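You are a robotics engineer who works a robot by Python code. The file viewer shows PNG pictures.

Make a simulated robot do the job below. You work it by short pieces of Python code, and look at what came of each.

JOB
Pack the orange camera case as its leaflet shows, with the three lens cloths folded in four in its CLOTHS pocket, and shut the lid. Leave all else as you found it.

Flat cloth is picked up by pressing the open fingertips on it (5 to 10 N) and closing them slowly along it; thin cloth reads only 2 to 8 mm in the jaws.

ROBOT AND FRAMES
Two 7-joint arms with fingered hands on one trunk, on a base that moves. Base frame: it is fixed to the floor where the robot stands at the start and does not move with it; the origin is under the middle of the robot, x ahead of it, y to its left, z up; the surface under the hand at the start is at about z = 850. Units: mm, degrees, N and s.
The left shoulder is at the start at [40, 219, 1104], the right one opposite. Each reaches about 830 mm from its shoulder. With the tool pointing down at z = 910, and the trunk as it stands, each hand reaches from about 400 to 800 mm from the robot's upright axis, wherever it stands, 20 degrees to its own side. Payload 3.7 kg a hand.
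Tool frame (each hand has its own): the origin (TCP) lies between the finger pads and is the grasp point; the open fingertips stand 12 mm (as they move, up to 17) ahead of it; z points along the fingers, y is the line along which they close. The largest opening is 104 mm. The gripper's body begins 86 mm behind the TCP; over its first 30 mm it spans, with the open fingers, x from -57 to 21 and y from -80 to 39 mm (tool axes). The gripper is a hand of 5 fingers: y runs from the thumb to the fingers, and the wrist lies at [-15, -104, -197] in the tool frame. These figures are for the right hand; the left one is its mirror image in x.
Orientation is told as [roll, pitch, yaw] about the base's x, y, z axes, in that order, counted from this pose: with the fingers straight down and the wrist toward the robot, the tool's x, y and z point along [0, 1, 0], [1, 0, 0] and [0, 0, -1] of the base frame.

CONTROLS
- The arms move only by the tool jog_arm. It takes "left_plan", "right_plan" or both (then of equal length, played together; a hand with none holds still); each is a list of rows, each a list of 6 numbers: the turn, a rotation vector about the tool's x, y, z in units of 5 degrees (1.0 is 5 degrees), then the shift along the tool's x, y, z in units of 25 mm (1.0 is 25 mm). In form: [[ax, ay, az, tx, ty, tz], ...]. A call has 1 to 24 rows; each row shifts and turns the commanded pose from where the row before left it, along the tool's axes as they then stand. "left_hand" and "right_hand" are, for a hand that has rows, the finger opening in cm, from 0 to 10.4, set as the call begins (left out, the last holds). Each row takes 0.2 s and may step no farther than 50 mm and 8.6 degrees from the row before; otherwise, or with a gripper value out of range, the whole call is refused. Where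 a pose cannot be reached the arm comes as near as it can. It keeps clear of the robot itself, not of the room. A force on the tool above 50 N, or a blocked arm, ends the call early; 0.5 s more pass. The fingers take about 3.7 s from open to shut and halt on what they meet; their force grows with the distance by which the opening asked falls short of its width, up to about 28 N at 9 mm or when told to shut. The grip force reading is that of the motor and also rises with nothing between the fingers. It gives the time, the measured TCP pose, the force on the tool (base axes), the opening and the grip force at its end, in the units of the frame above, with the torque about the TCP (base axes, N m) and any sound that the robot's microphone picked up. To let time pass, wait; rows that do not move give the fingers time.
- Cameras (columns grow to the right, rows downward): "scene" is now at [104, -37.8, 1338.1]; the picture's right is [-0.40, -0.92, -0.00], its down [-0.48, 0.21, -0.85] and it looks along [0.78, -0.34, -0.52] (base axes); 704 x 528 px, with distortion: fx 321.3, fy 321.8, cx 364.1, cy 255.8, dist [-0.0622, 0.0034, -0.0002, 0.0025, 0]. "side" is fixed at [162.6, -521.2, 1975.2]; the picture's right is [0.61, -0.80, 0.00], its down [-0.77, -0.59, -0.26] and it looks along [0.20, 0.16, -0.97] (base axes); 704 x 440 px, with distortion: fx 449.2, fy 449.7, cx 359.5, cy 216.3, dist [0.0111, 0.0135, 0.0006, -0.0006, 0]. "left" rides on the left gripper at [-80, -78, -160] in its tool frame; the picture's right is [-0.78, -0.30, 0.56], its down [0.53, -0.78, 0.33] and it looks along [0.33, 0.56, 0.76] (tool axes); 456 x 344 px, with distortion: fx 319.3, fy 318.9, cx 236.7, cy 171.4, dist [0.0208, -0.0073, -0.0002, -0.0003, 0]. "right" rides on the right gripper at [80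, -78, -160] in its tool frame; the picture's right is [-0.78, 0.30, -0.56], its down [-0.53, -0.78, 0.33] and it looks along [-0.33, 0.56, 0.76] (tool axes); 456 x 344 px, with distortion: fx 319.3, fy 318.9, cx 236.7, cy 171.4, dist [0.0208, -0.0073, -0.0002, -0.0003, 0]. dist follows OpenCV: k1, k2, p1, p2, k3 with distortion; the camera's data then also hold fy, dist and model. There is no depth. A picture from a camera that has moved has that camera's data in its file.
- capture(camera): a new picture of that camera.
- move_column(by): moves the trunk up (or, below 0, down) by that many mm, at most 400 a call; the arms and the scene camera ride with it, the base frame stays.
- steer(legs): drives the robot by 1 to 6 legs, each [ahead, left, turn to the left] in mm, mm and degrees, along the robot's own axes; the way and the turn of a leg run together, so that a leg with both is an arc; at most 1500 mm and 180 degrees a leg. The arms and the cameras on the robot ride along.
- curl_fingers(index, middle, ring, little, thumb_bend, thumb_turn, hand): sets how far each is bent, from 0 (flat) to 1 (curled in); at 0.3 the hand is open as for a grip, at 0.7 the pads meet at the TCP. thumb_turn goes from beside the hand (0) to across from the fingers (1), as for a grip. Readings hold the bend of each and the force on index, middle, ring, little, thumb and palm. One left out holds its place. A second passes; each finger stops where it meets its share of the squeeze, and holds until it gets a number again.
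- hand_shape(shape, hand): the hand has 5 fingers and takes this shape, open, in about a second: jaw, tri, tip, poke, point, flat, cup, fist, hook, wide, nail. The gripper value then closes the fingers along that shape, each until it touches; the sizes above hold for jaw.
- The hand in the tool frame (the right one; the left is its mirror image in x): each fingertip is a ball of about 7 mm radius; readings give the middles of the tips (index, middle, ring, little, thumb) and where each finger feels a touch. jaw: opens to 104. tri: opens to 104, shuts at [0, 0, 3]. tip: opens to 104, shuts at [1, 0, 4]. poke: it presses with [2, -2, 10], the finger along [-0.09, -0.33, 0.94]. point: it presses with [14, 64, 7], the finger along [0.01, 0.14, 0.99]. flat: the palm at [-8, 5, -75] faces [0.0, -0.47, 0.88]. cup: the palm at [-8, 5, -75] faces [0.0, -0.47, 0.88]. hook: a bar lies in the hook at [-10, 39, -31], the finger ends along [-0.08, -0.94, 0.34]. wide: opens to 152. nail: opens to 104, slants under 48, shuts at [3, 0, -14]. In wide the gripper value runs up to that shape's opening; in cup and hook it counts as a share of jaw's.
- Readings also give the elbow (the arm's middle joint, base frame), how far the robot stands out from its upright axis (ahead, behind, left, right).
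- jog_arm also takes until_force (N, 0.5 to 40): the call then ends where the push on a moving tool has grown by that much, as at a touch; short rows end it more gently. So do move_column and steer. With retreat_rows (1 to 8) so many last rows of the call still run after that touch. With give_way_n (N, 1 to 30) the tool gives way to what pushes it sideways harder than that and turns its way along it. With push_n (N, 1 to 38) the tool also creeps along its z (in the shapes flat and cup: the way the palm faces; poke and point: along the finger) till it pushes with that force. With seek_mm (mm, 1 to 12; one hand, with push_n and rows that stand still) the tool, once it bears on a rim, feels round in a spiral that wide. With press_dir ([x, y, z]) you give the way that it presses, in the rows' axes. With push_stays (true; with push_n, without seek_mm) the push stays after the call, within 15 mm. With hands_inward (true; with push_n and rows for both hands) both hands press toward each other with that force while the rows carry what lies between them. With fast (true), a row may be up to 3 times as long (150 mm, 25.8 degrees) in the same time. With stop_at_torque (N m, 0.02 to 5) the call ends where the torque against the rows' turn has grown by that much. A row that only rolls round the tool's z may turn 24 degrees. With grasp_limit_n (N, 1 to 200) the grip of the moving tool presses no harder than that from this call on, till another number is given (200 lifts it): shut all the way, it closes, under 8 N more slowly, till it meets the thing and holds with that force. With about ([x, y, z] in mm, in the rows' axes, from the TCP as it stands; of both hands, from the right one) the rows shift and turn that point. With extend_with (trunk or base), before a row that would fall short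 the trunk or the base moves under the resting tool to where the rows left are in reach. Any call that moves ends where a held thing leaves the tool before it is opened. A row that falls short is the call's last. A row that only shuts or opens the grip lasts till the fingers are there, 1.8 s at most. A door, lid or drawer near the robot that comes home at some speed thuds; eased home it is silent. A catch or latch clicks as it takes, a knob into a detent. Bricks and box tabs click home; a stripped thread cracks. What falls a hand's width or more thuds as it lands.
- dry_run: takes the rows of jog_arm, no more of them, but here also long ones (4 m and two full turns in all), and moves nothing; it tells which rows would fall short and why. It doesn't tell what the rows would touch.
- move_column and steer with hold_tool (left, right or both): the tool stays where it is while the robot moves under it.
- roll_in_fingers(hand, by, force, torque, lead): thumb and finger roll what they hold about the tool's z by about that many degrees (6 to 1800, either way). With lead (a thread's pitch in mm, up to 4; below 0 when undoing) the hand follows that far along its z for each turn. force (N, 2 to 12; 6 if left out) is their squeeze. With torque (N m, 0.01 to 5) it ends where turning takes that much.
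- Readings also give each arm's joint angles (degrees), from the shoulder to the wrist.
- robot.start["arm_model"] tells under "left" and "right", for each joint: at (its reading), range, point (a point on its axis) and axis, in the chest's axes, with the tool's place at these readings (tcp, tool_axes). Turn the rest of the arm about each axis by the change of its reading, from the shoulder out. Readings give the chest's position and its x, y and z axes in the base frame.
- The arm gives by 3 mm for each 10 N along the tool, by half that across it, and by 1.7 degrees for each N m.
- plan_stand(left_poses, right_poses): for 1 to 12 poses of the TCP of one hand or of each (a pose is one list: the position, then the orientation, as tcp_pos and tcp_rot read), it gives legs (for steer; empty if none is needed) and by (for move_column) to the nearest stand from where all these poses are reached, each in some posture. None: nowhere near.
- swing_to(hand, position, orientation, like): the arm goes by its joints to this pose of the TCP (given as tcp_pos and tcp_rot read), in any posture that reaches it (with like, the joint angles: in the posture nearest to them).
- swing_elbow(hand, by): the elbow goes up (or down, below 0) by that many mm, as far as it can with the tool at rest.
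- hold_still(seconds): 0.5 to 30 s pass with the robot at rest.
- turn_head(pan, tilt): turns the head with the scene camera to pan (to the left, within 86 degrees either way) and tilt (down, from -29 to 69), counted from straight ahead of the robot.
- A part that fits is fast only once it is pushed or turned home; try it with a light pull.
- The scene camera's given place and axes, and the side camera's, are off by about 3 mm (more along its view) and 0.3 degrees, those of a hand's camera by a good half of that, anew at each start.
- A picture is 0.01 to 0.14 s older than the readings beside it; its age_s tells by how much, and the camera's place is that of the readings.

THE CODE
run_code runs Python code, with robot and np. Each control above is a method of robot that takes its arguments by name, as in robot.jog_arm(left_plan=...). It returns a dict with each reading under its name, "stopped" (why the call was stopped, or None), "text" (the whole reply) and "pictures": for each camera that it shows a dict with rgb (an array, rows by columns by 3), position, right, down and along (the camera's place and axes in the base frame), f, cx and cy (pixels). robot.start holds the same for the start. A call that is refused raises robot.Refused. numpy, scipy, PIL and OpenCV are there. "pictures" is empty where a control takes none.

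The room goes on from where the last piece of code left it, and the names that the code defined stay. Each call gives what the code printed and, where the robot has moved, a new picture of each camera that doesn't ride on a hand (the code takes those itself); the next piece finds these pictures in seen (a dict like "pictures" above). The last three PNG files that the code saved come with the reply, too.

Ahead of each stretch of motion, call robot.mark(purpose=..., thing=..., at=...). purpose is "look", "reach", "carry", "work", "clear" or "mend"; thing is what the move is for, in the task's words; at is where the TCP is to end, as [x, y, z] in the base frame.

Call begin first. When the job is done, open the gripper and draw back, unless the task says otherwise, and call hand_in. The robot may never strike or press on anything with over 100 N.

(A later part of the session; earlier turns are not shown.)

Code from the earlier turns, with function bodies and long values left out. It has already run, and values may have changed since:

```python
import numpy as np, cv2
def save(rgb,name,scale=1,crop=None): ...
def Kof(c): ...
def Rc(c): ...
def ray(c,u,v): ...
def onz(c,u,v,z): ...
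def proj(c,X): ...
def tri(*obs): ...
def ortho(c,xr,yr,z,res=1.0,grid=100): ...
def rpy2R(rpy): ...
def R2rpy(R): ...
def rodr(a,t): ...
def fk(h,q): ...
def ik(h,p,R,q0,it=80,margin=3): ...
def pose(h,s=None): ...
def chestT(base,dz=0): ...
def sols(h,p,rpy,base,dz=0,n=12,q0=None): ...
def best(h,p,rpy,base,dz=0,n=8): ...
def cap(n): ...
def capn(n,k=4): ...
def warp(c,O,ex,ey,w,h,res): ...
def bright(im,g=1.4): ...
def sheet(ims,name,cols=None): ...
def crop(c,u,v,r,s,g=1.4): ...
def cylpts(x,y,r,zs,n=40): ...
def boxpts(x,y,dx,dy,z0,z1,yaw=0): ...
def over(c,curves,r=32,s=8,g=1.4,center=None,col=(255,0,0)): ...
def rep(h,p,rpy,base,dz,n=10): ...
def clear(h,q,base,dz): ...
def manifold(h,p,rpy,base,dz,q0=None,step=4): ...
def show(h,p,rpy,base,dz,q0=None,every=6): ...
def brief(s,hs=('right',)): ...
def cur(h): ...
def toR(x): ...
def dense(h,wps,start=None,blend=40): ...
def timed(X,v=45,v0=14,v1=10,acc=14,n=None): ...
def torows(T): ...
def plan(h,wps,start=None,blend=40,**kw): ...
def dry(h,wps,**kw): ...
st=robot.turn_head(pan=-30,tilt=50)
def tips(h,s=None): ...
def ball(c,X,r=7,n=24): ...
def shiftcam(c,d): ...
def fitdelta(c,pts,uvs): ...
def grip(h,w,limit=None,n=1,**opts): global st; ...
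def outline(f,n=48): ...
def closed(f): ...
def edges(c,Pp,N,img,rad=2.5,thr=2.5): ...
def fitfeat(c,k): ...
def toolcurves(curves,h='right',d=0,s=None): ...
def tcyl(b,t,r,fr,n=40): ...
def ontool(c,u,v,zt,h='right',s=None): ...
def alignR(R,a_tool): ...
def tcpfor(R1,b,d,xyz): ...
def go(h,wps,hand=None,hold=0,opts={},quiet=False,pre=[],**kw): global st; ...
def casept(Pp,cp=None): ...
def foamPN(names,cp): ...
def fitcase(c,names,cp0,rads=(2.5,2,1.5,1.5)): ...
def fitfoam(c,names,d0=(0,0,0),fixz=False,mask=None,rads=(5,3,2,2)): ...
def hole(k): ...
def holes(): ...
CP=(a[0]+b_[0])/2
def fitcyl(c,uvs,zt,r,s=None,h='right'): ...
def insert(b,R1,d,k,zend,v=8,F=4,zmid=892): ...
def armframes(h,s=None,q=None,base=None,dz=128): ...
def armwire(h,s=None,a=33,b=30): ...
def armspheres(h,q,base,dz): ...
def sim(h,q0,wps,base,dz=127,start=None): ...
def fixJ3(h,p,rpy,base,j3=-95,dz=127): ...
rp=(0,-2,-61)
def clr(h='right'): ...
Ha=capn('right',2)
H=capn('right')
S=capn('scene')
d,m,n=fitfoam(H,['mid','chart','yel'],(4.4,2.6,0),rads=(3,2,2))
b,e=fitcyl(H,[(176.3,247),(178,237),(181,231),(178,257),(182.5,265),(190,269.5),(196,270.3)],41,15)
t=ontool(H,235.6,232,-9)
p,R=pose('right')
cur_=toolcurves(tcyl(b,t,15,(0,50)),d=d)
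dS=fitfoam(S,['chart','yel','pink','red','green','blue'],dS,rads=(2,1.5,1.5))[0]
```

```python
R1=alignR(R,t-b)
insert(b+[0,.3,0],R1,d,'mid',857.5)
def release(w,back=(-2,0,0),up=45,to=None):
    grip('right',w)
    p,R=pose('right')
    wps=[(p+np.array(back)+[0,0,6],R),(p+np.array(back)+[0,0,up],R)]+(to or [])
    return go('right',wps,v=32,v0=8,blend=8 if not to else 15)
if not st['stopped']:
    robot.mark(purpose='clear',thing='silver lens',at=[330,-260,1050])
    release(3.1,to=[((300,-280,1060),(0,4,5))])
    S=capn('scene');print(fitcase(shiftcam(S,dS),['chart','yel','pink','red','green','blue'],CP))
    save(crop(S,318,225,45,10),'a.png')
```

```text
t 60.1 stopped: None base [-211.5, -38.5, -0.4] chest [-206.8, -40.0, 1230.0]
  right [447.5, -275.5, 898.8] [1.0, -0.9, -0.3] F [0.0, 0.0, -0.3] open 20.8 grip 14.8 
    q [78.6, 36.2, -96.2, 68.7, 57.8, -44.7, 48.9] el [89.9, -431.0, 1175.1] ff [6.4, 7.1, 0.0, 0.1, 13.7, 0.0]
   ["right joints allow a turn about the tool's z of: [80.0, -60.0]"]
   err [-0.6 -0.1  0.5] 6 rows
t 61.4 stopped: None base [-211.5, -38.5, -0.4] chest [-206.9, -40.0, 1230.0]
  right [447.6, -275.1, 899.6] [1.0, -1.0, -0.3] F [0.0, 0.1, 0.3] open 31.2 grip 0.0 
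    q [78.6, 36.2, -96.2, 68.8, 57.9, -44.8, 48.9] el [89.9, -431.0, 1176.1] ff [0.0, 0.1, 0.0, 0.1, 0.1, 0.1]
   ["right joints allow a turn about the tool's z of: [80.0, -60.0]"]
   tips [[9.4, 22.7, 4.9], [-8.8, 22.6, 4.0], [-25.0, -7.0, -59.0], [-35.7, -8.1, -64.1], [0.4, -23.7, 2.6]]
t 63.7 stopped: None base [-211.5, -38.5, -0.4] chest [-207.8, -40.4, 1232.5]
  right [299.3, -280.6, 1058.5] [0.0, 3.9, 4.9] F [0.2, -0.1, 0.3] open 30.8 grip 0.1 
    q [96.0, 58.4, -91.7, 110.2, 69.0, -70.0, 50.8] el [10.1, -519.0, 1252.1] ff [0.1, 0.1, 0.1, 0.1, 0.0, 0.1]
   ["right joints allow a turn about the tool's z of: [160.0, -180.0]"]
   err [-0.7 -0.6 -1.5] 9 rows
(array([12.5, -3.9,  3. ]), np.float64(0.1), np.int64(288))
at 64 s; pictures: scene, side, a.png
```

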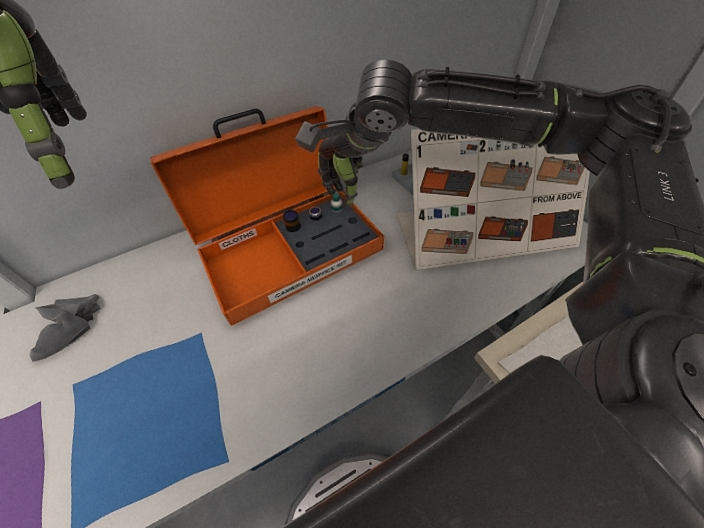

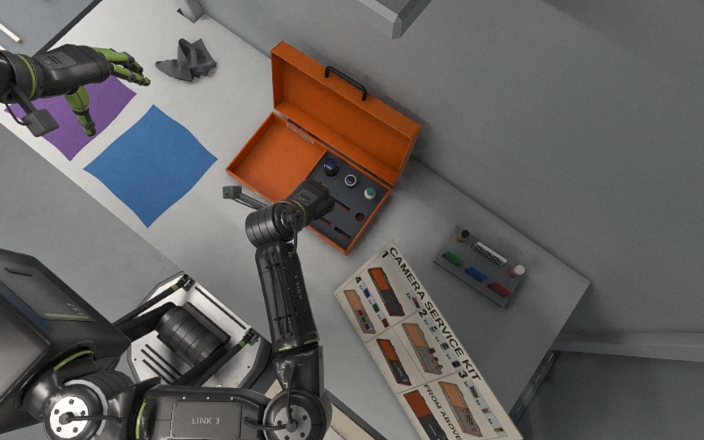

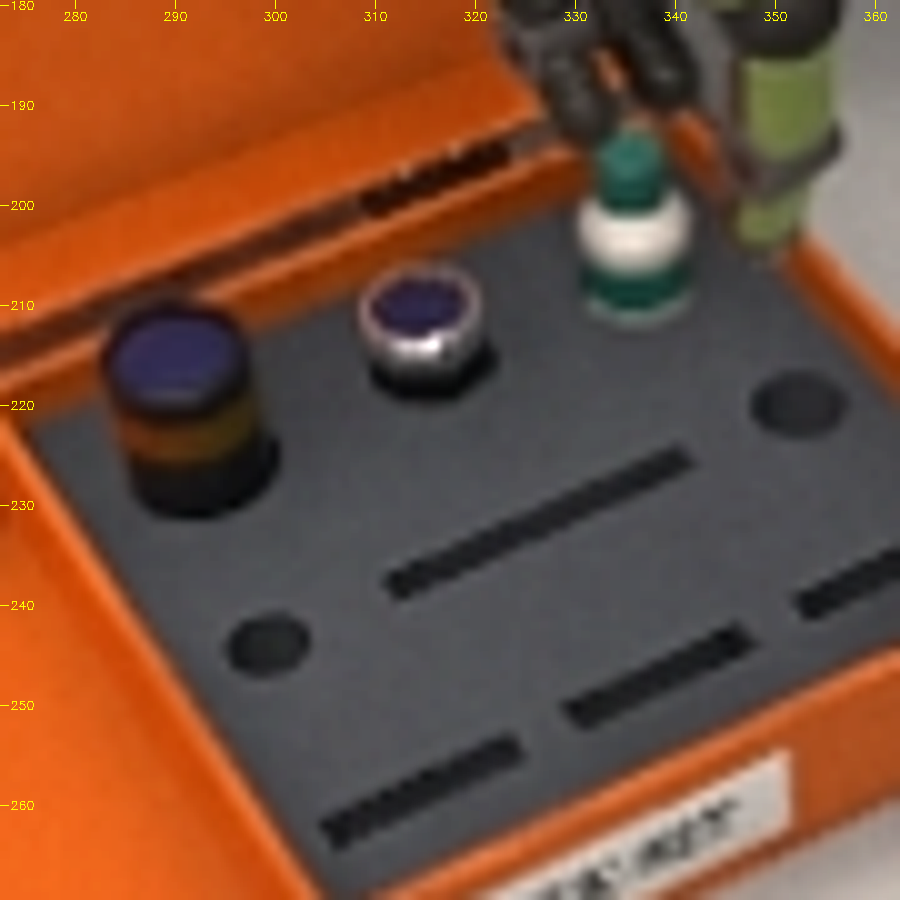

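```python
def leg_to(x,y,hd):
    bx,by,bh=st['robot x, y, heading'];th=hd-bh;a=np.radians(bh+th/2);v=np.array([x-bx,y-by]);k=1 if abs(th)<1e-3 else np.radians(th/2)/np.sin(np.radians(th/2))
    return [float(k*(np.cos(a)*v[0]+np.sin(a)*v[1])),float(k*(-np.sin(a)*v[0]+np.cos(a)*v[1])),float(th)]
CP=np.array([12.6,-4.0,2.9])
robot.mark(purpose='reach',thing='yellow pen in the rack',at=[460,-440,1058])
st=robot.steer(legs=[leg_to(0,-112,-10)]);brief(st,('right','left'));print(clr(),st['stands out'])
```

```text
t 66.2 stopped: None base [-6.8, -110.5, -9.6] chest [-0.8, -112.9, 1232.6]
  right [459.1, -433.9, 1058.2] [0.0, 4.0, -4.7] F [0.3, -0.3, 0.3] open 30.8 grip 0.1 
    q [96.0, 58.4, -91.6, 110.1, 69.1, -70.0, 50.7] el [134.0, -621.1, 1252.1] ff [0.0, 0.0, 0.1, 0.1, 0.0, 0.0]
  left [424.6, -121.4, 1309.0] [0.0, 0.1, -9.2] F [-0.2, -0.1, -0.3] open 103.6 grip 0.1 
    q [130.0, 28.5, -83.8, 102.5, 94.1, -97.1, 74.9] el [311.0, 192.9, 1420.0] ff [0.0, 0.1, 0.0, 0.0, 0.1, 0.0]
[59. 89.] [580.0, 290.0, 410.0, 550.0]
at 66 s; pictures: scene, side
```

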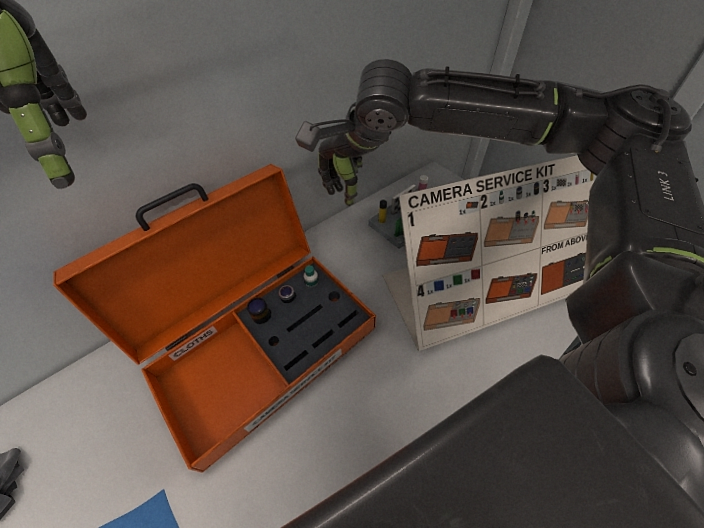

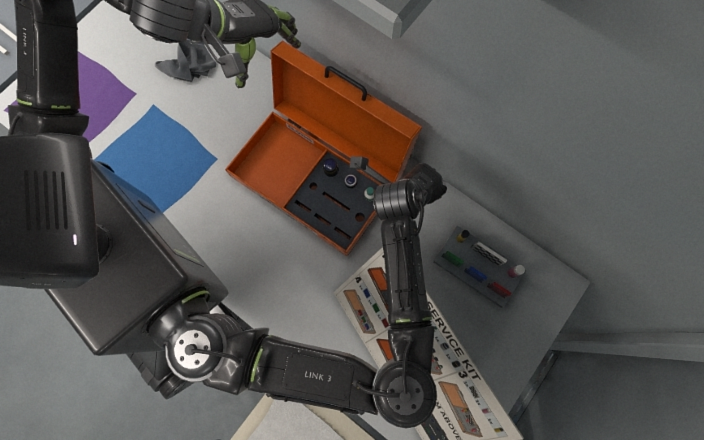

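```python
def basenow():
    c=st['chest position'];ax=st['chest axes'];return (c[0]-1.5,c[1],np.degrees(np.arctan2(ax[0][1],ax[0][0]))),c[2]-1103.8
B,dz=basenow();p,R=pose('right')
M=manifold('right',p,R,B,dz,st['right_joint angles'],step=3);qh=min(M,key=lambda q:abs(q[2]+136));eh=armframes('right',q=qh,base=B,dz=dz)[2][3];print(qh,eh)
by=float(eh[2]-st['right_elbow'][2]);print(by)
st=robot.swing_elbow(hand='right',by=by);brief(st)
for rpy in [(0,0,0),(0,5,0),(0,5,10)]:
    print(sim('right',st['right_joint angles'],[((499,-581,1010),rpy),((499,-581,912),rpy)],*basenow()))
```

```text
[ 129.4   49.2 -136.7  109.8   80.   -47.    57.8] [ 135.7 -591.7 1361.1]
108.96239468829162
t 67.7 stopped: None base [-6.8, -110.4, -9.6] chest [-1.7, -112.0, 1232.0]
  right [458.9, -432.8, 1058.7] [0.1, 4.0, -4.6] F [0.1, -0.2, 0.3] open 30.8 grip 0.0 
    q [129.5, 49.4, -135.9, 110.0, 80.2, -47.7, 57.5] el [131.9, -592.2, 1358.9] ff [0.0, 0.0, 0.0, 0.0, 0.0, 0.1]
(array([ 104. ,   54.4, -137.7,   80.9,   91.9,  -20.2,   20.1]), array([18.4, 87.9]), np.float64(0.2659955112573449), array([ 147.5, -612.3, 1266.6]))
(array([ 102.6,   52.4, -134.8,   77. ,   99.8,  -27.1,   12.7]), array([30.4, 87.9]), np.float64(0.252333900559346), array([ 158.1, -606.6, 1264.5]))
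(array([  98.7,   53.7, -128.6,   73.3,  111.9,  -30. ,  -10.5]), array([28.9, 87.9]), np.float64(0.26359645895624495), array([ 154.7, -609.7, 1251.4]))
at 68 s; pictures: scene, side
```

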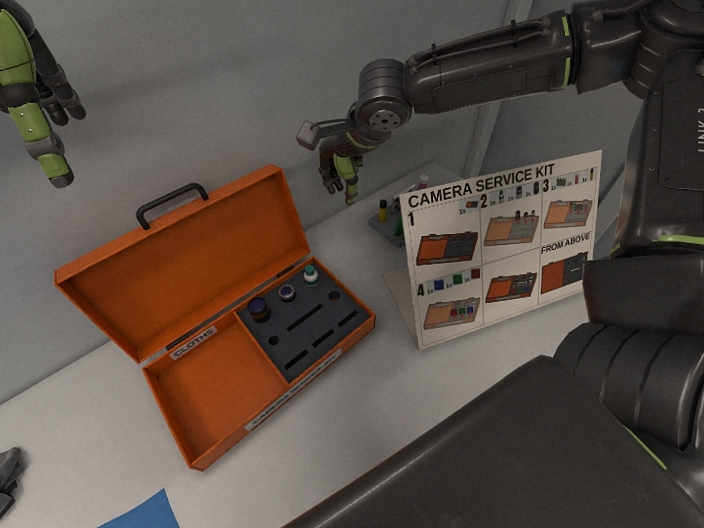

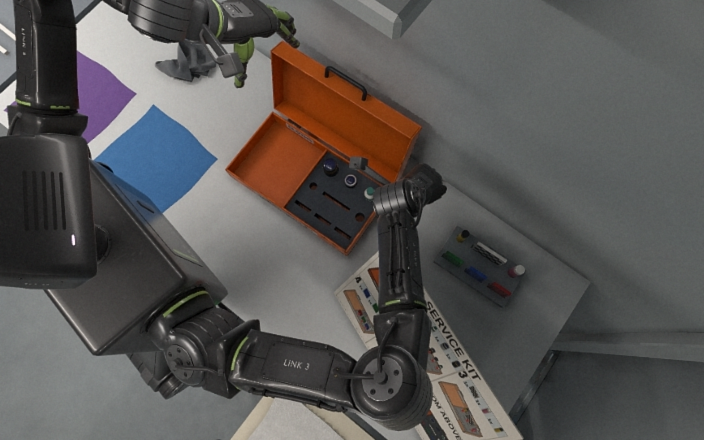

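```python
rp=(0,5,0)
robot.mark(purpose='reach',thing='yellow pen',at=[499,-581,912])
go('right',[((499,-581,1010),rp),((499,-581,965),rp)],hand=4.0,v=40)
print(clr())
H=capn('right');Hy=H
def rackwire(dd=np.zeros(3)):
    w=cylpts(502.7,-578.5,9,(865,930))+cylpts(509.4,-728.2,11,(865,927))+boxpts(507.1,-653.5,8,80,865,918,2.2)
    for x,y in [(442.6,-591),(445.5,-655),(448.4,-719)]: w+=boxpts(x,y,8,46,865,920,2.6)
    return [c-dd for c in w]
sheet([over(H,rackwire(np.array([4,2.5,0])),150,4,2.2,center=[499,-600,900])],'a.png')
```

```text
t 69.6 stopped: None base [-6.8, -110.4, -9.6] chest [-1.4, -113.0, 1231.8]
  right [498.9, -582.2, 964.7] [0.1, 4.8, -0.2] F [-0.1, -0.5, -0.1] open 38.4 grip 0.1 
    q [102.8, 58.2, -121.1, 80.9, 92.4, -39.7, 14.1] el [130.0, -621.1, 1263.1] ff [0.2, 0.0, 0.1, 0.1, 0.0, 0.1]
   ["right joints allow a turn about the tool's z of: [130.0, -70.0]"]
   err [-0.1 -1.2 -0.3] 7 rows
[ 60. 160.]
at 70 s; pictures: scene, side, a.png
```

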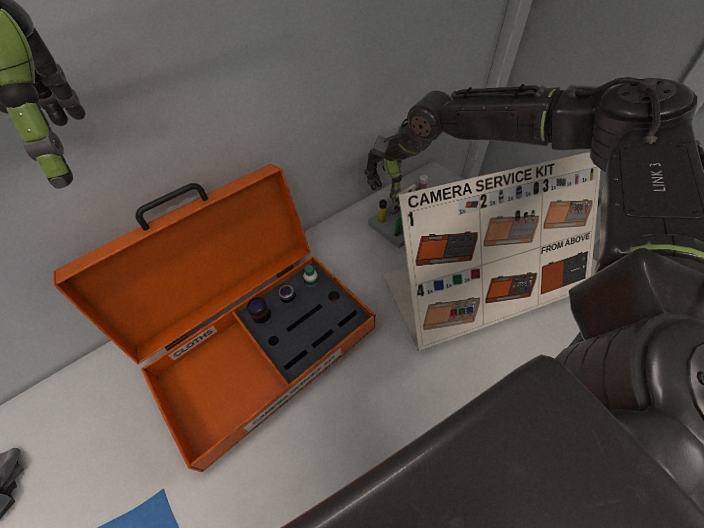

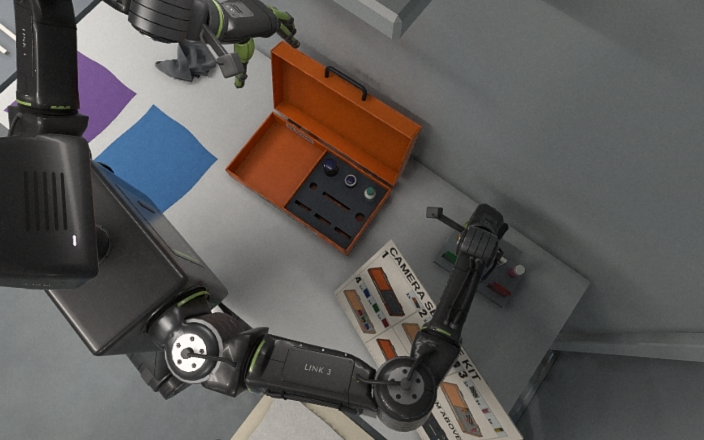

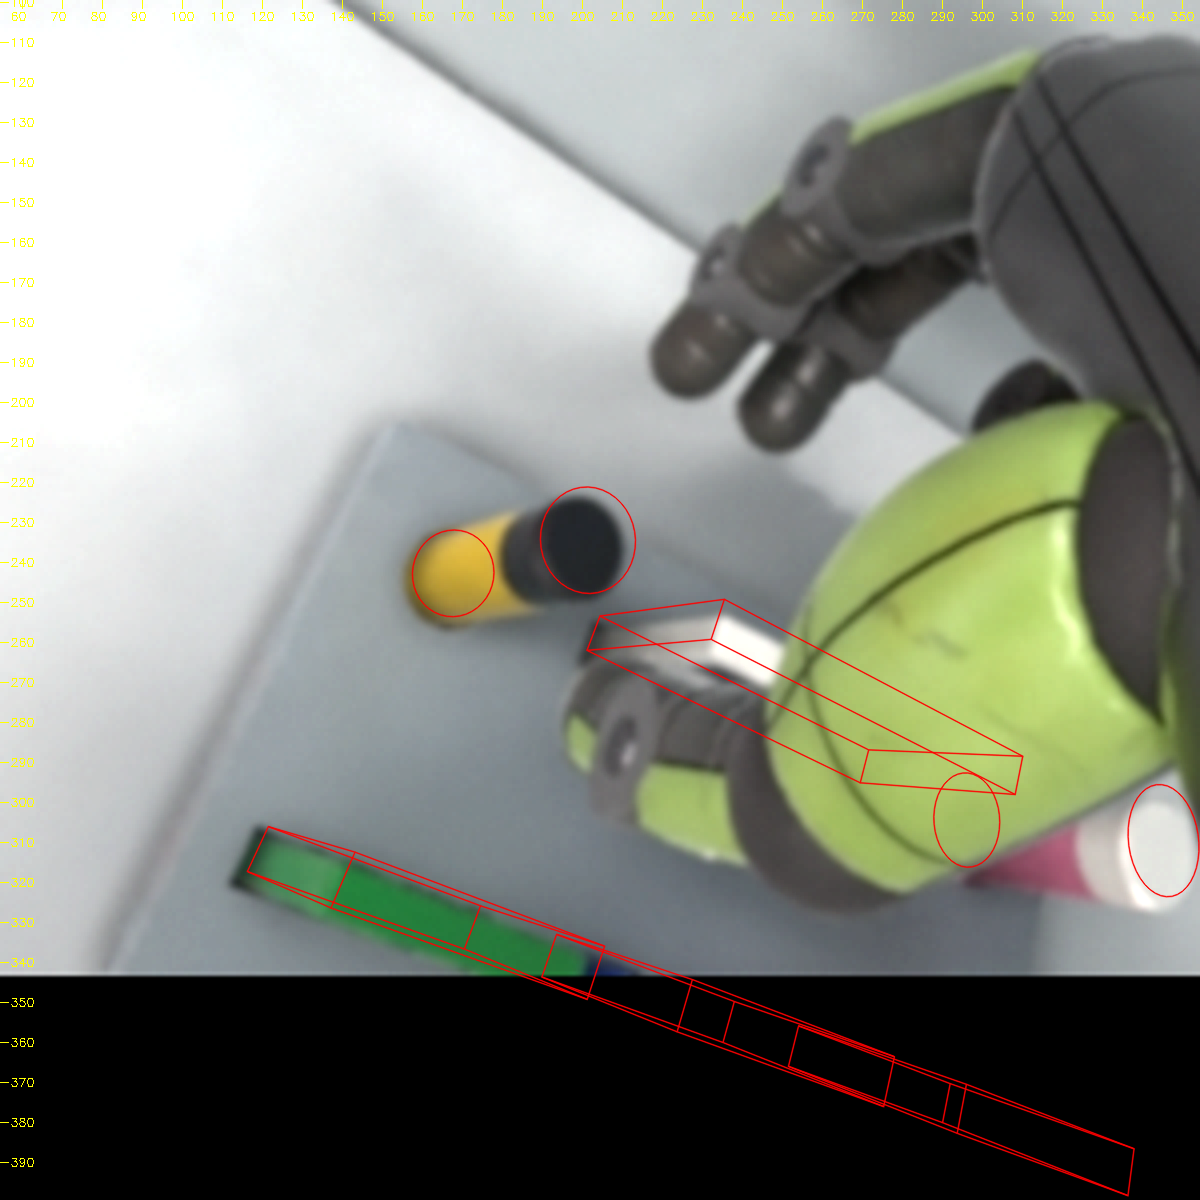

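```python
Xt=onz(H,199.3,236.3,929);Xb=onz(H,165.5,245,865);print(Xt,Xb)
X=Xt*.75+Xb*.25;R=rpy2R((0,6,0))
go('right',[(np.r_[X[:2],913]+R@[0,1,0],R)],v=22,v1=8);print(clr())
grip('right',0,12)
Ha=capn('right',2);sa=st
sheet([crop(Ha,210,235,60,7,2.2)],'a.png')
```

```text
[ 497.  -580.3  929. ] [ 496.1 -579.9  865. ]
t 70.5 stopped: None base [-6.8, -110.4, -9.6] chest [-1.2, -113.2, 1231.9]
  right [497.2, -580.3, 912.8] [-0.4, 6.3, -0.1] F [0.0, -0.3, 0.6] open 38.4 grip 0.0 
    q [96.0, 55.7, -121.2, 77.8, 90.4, -35.1, 15.3] el [145.1, -614.9, 1241.9] ff [0.0, 0.0, 0.0, 0.0, 0.0, 0.0]
   ["right joints allow a turn about the tool's z of: [130.0, -60.0]"]
   err [-0.6 -0.1 -0.1] 3 rows
[ 26. 148.]
t 72.4 stopped: None base [-6.8, -110.4, -9.6] chest [-1.2, -113.2, 1231.9]
  right [497.4, -580.3, 913.2] [-0.5, 6.2, -0.2] F [0.6, -0.4, 0.4] open 10.0 grip 11.8 
    q [96.1, 55.8, -121.2, 77.9, 90.3, -35.1, 15.4] el [145.1, -615.0, 1243.0] ff [5.4, 5.9, 0.0, 0.0, 10.8, 0.0]
   ["right joints allow a turn about the tool's z of: [130.0, -60.0]"]
   tips [[7.5, 11.8, 3.4], [-8.9, 12.7, 3.4], [-25.6, -7.0, -59.8], [-35.8, -8.1, -65.5], [-0.5, -13.3, 3.2]]
at 72 s; pictures: scene, side, a.png
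```

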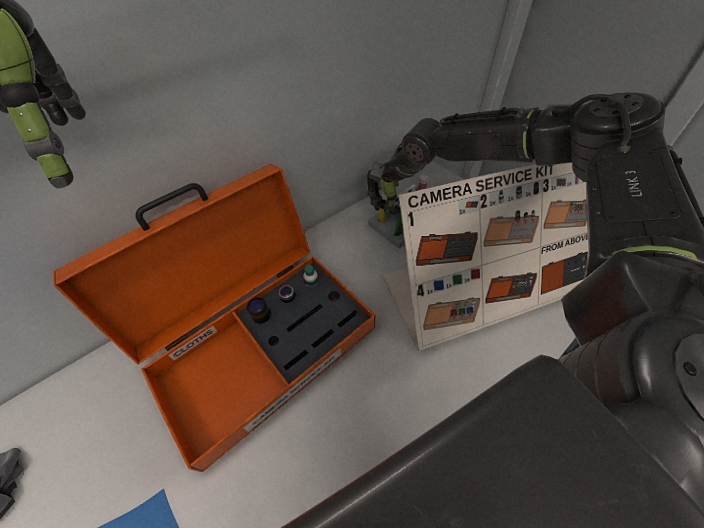

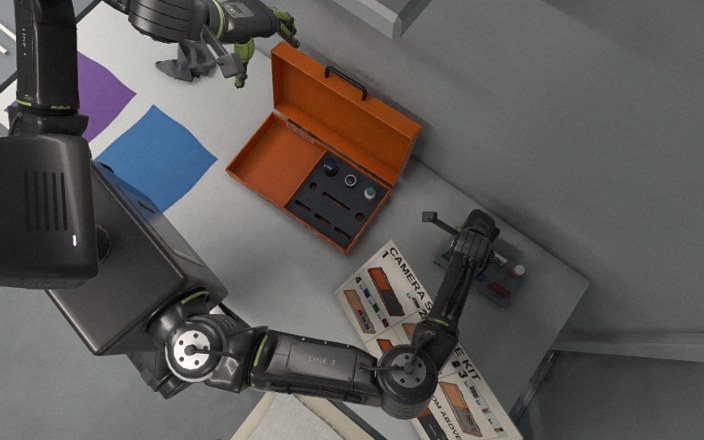

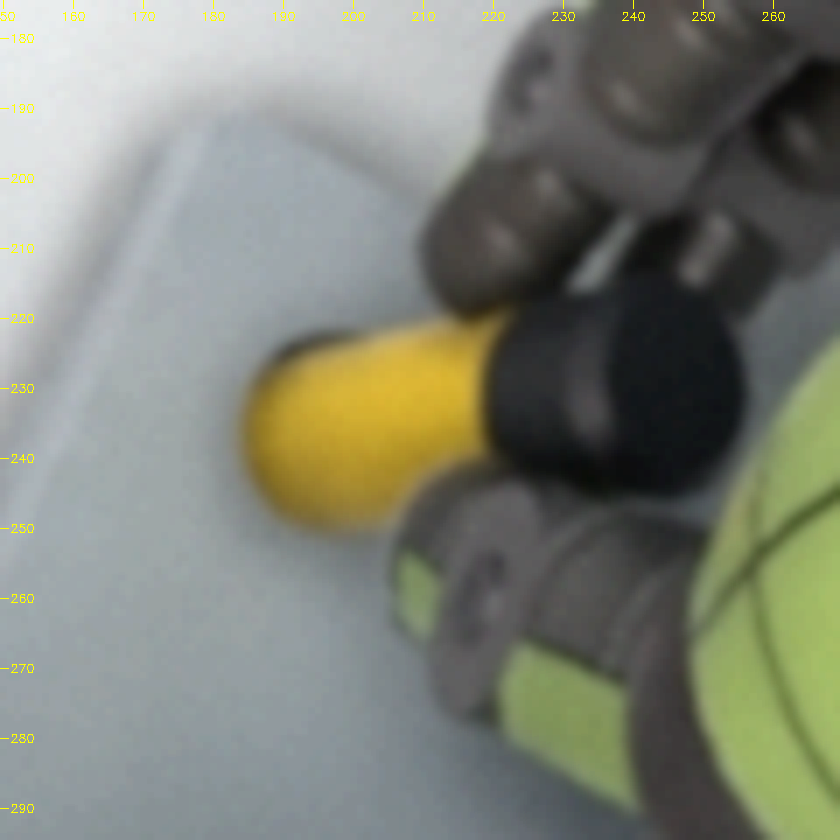

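```python
hy=hole('yel');print(hy)
p,R=pose('right');rp=(0,6,3)
wps=[(p+[0,0,45],R),((480,-540,1025),R),((420,-380,1030),rp),((hy[0]-4,hy[1]-2.5,1005),rp),((hy[0]-4,hy[1]-2.5,965),rp)]
B,dz=basenow()
q95=min(manifold('right',p,R,B,dz,st['right_joint angles'],step=3),key=lambda q:abs(q[2]+100))
print(sim('right',q95,wps,B,dz));print(sim('right',st['right_joint angles'],wps,B,dz))
robot.mark(purpose='carry',thing='yellow pen',at=[hy[0]-4,hy[1]-2.5,915])
go('right',wps,v=40,v0=8,acc=10,blend=30);print(clr(),st['right_fingertips'])
H=capn('right');S=capn('scene')
d,m,n=fitfoam(H,['yel','chart','red','green'],(4.4,2.6,0),rads=(5,3,2,2));print(d,m,n)
dS=fitfoam(S,['chart','pink','red','green','blue'],dS,rads=(3,2,1.5,1.5))[0];print(dS)
sheet([over(shiftcam(H,d),holes(),70,6,1.8,center=hy+[0,0,40]),over(shiftcam(S,dS),holes(),30,14,1.8,center=hy+[0,0,30])],'b.png')
```

```text
[ 383.2 -200.6  884. ]
(array([  89.2,   27.2, -102. ,  123.9,   51. ,  -78.7,   90.6]), array([ 9.2, 72.3]), np.float64(0.2982438367544501), array([ 265.1, -509.3, 1225.1]))
(array([ 102.9,   22.9, -116. ,  123.9,   54.8,  -67.5,   99.4]), array([26.5, 72.3]), np.float64(0.29921194052614136), array([ 271.1, -489.2, 1291.5]))
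t 76.7 stopped: None base [-6.8, -110.4, -9.6] chest [-1.1, -111.2, 1232.3]
  right [377.5, -204.8, 966.2] [0.2, 6.2, 3.1] F [0.1, -0.5, 0.2] open 10.0 grip 10.1 
    q [104.0, 23.2, -116.6, 124.5, 55.2, -66.9, 99.7] el [266.9, -490.2, 1296.0] ff [3.9, 6.0, 0.0, 0.1, 8.0, 0.0]
   ["right joints allow a turn about the tool's z of: [100.0, -50.0]"]
   err [-1.7 -1.7  1.2] 16 rows
[121.  88.] [[8.5, 10.4, 4.2], [-8.9, 12.7, 3.4], [-24.9, -4.6, -65.1], [-36.8, -4.6, -70.1], [-0.4, -14.1, 2.6]]
[ 2.6  0.7 -0.7] 0.39 110
[-0.4 -0.1 -0.3]
at 77 s; pictures: scene, side, b.png
```

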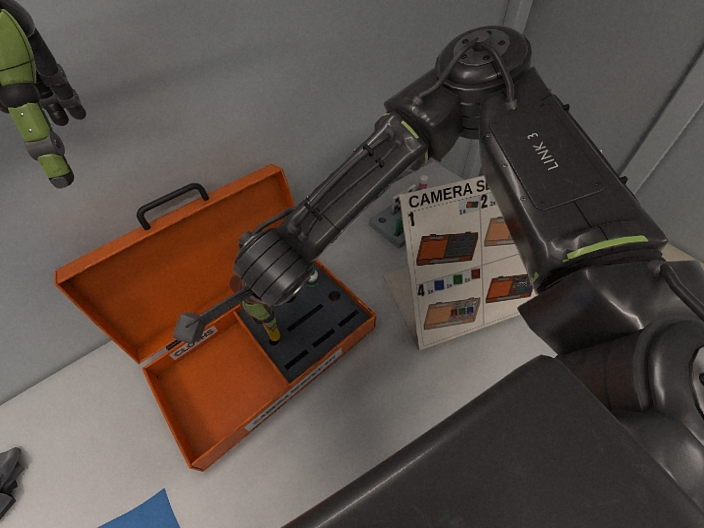

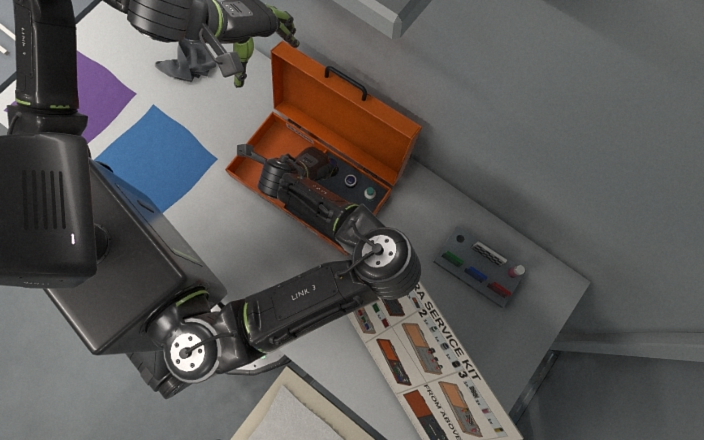

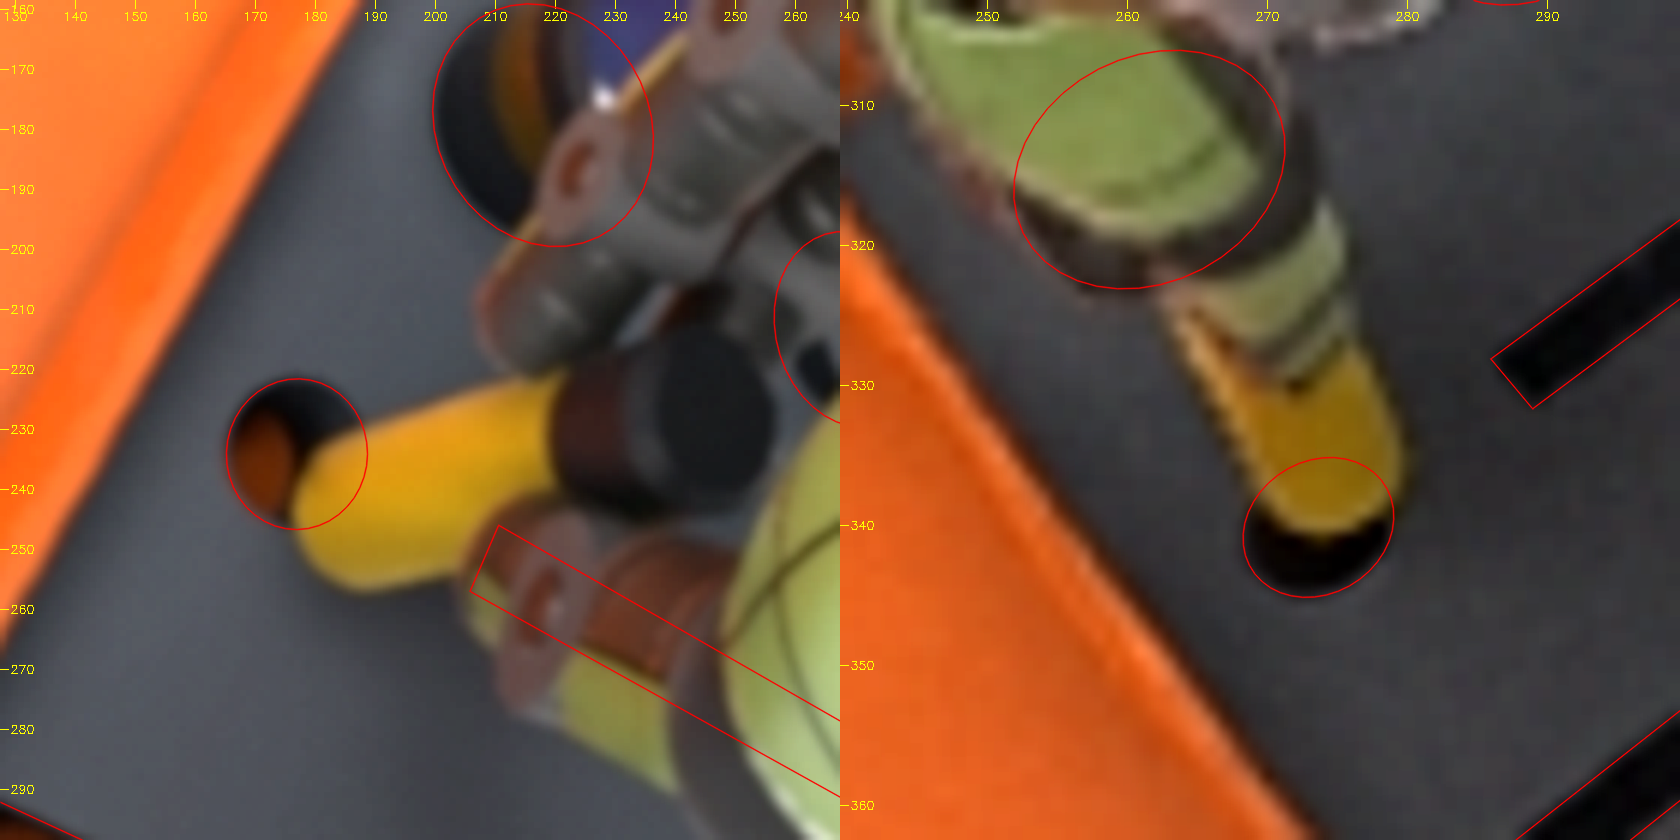

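```python
Hc=shiftcam(H,d);Sc=shiftcam(S,dS);p,R=pose('right')
X,e=tri((Hc,187.7,244.2),(Sc,274.4,335.8));print(X,e,R.T@(X-d-p))
for zt in (56,58,60,62):
    b,e=fitcyl(H,[(176.2,244),(178,237),(178.3,251),(183,255.7),(188,257),(182,232.6)],zt,8.6);print(zt,b,p+R@b+d,np.round(proj(Sc,p+R@b+d),1))
b,e=fitcyl(H,[(176.2,244),(178,237),(178.3,251),(183,255.7),(188,257),(182,232.6)],59,8.6);t=ontool(H,243.8,228,-16);print(b,t,e)
cur_=toolcurves(tcyl(b,t,8.6,(0,75)),d=d)
sheet([over(Hc,holes()+cur_,70,6,1.8,center=hy+[0,0,40]),over(Sc,holes()+cur_,20,21,1.8,center=hy+[0,0,30])],'b.png')
```

```text
[ 373.8 -203.6  911.9] [0.5, 0.5] [ 0.7 -0.5 53.9]
56 [ 0.9 -0.4 56. ] [ 373.7 -203.4  909.8] [[274.5 336.7]]
58 [ 0.2  0.3 58. ] [ 374.1 -204.   907.8] [[274.9 336.9]]
60 [-0.4  1.  60. ] [ 374.6 -204.6  905.7] [[275.3 337. ]]
62 [-1.1  1.6 62. ] [ 375.1 -205.2  903.7] [[275.8 337.1]]
[-0.1  0.6 59. ] [ -0.3  -2.5 -16. ] [-0.2  0.1 -0.2  0.2  0.6  0.7]
at 77 s; pictures: b.png
```

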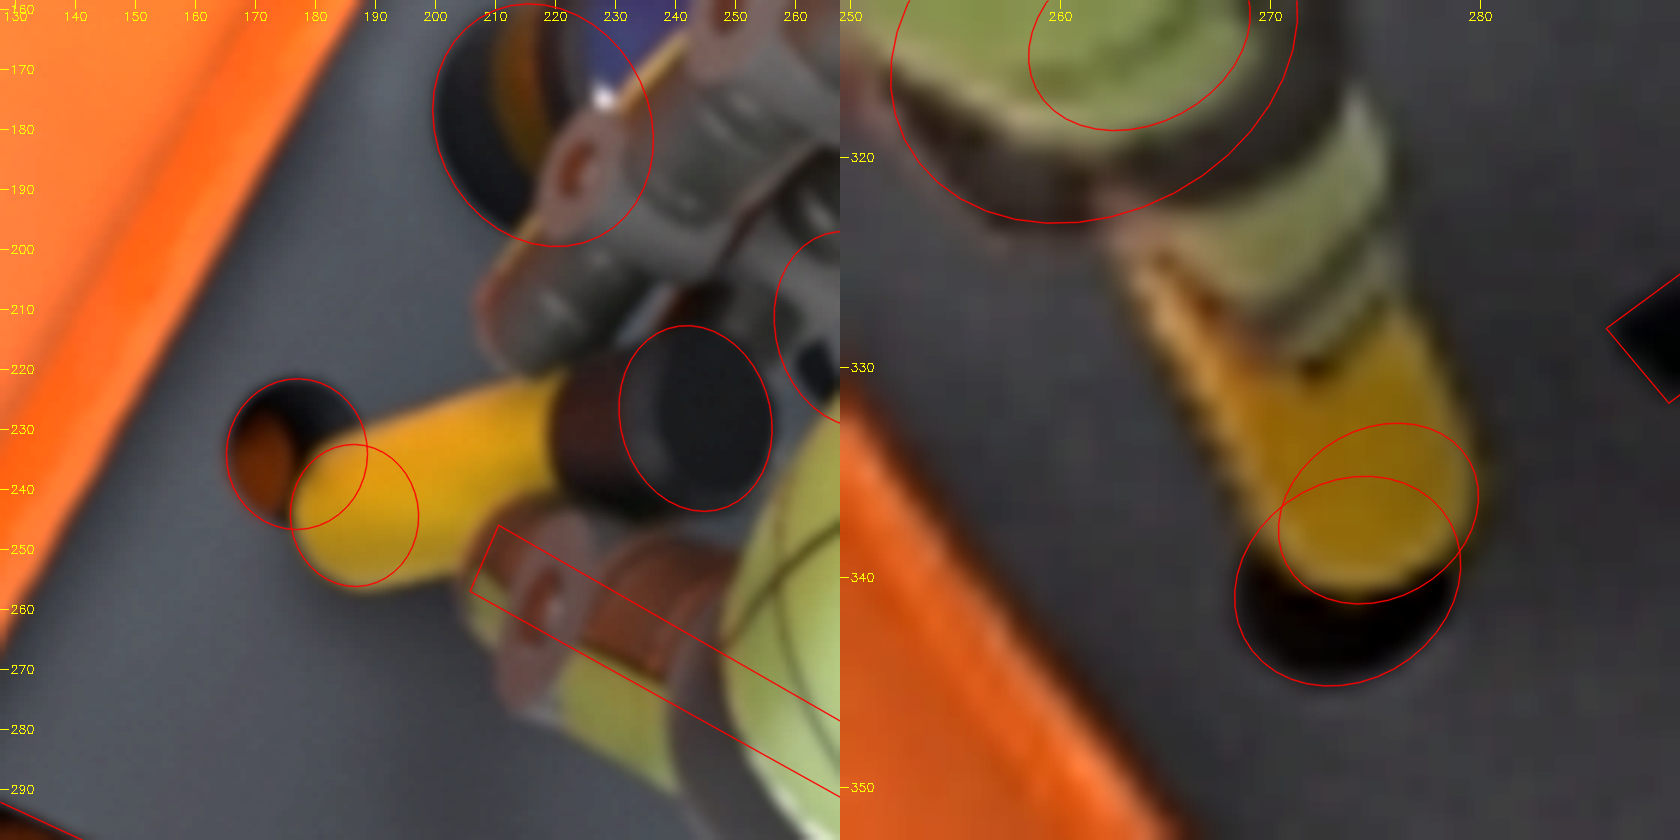

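```python
b,e=fitcyl(H,[(176.2,244),(178,237),(178.3,251),(183,255.7),(188,257),(182,232.6)],56.5,9);t=ontool(H,243.6,228.5,-17);print(b,t)
R1=alignR(R,t-b);print(R2rpy(R1))
insert(b,R1,d,'yel',855.5,zmid=894)
H2=capn('right',2);sheet([crop(H2,210,235,60,7,2.0)],'a.png')
```

```text
[ 0.3  0.1 56.5] [  0.3  -3.3 -17. ]
[-0.   2.7  3.1]
t 79.8 stopped: stopped in row 8 (right hand): the force on the tool changed by as much as was asked; the commanded pose now lies on the row's line, as far along as the tool got base [-6.8, -110.4, -9.6] chest [-1.1, -111.3, 1233.1]
  right [383.3, -200.8, 914.4] [0.2, 2.6, 3.2] F [0.0, 0.3, 1.4] open 9.2 grip 11.8 
    q [96.0, 20.9, -121.0, 122.2, 40.9, -67.4, 106.1] el [279.2, -480.8, 1255.1] ff [5.3, 7.7, 0.1, 0.1, 11.3, 0.0]
   ["right joints allow a turn about the tool's z of: [90.0, -50.0]", "stopped in row 8 (right hand): the force on the tool changed by as much as was asked; the commanded pose now lies on the row's line, as far along as the tool got"]
   err [0.2 0.6 1.7] 8 rows
at 80 s; pictures: scene, side, a.png
```

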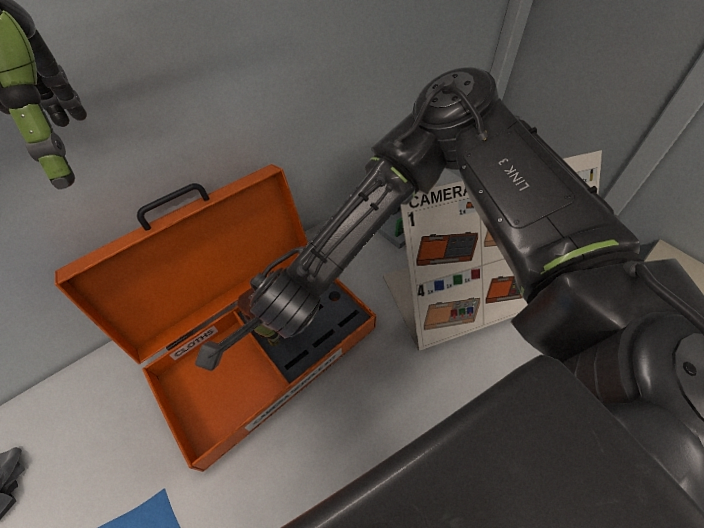

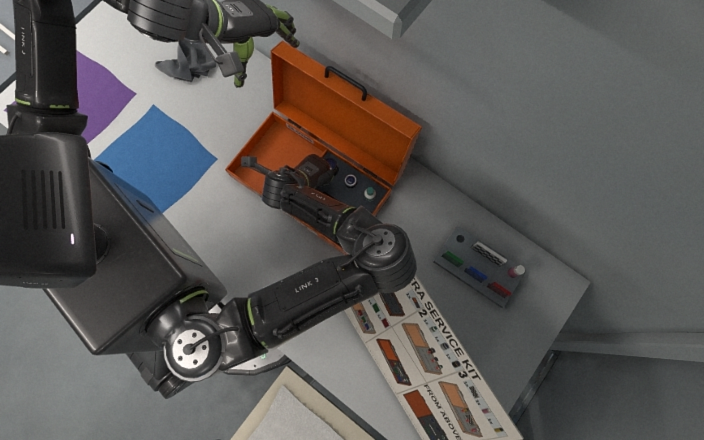

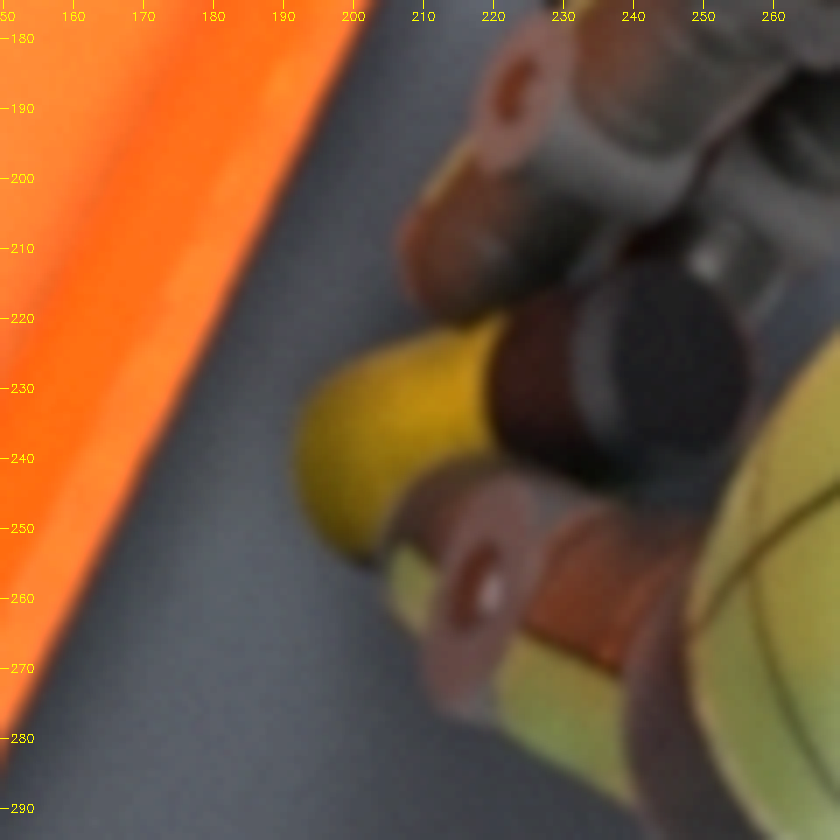

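```python
robot.mark(purpose='clear',thing='yellow pen',at=[383,-201,990])
grip('right',2.6)
p,R=pose('right');rp=(0,4,2.3)
wps=[(p+[0,0,70],R),((420,-380,1030),rp),((490,-590,1020),rp),((501.5,-655,995),rp),((501.5,-655,955),rp)]
print(sim('right',st['right_joint angles'],wps+[((501.5,-655,907),rp)],*basenow()))
robot.mark(purpose='reach',thing='checker chart',at=[501.5,-655,907])
go('right',wps,v=46,v0=10,blend=35);print(clr())
H=capn('right');Hch=H;S=capn('scene');print(fitcase(shiftcam(S,dS),['chart','pink','red','green','blue'],CP))
dR=np.array([5.7,1.7,0])
sheet([over(H,rackwire(dR),130,5,2.2,center=[499,-655,900])],'a.png')
```

```text
t 81.0 stopped: None base [-6.8, -110.4, -9.6] chest [-1.3, -111.3, 1233.1]
  right [383.0, -201.0, 914.1] [0.2, 2.6, 3.1] F [-0.7, -0.3, 0.8] open 27.6 grip 0.0 
    q [95.9, 20.9, -121.0, 122.2, 40.8, -67.5, 106.1] el [279.2, -480.8, 1255.1] ff [0.0, 1.0, 0.0, 0.0, 0.0, 0.1]
   ["right joints allow a turn about the tool's z of: [90.0, -50.0]"]
   tips [[9.1, 19.8, 3.8], [-8.2, 19.5, 4.0], [-25.2, -7.4, -55.5], [-36.9, -7.4, -63.3], [-0.5, -20.4, 2.6]]
(array([  89.5,   55.7, -117.2,   59.8,  115.2,  -34.3,  -18. ]), array([18.7, 73.3]), np.float64(0.29963742753810635), array([ 147.6, -613.5, 1223.9]))
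t 85.2 stopped: None base [-6.8, -110.4, -9.6] chest [-1.3, -113.3, 1233.3]
  right [503.3, -654.5, 957.3] [0.0, 3.9, 2.5] F [0.0, 0.1, 0.2] open 27.6 grip 0.0 
    q [94.9, 58.6, -113.4, 64.4, 107.9, -41.2, -12.5] el [131.8, -622.1, 1240.8] ff [0.0, 0.0, 0.0, 0.0, 0.0, 0.1]
   ["right joints allow a turn about the tool's z of: [120.0, -40.0]"]
   err [1.8 0.5 2.3] 15 rows
[ 53. 222.]
(array([12.6, -4. ,  2.8]), np.float64(0.1), np.int64(240))
at 85 s; pictures: scene, side, a.png
```

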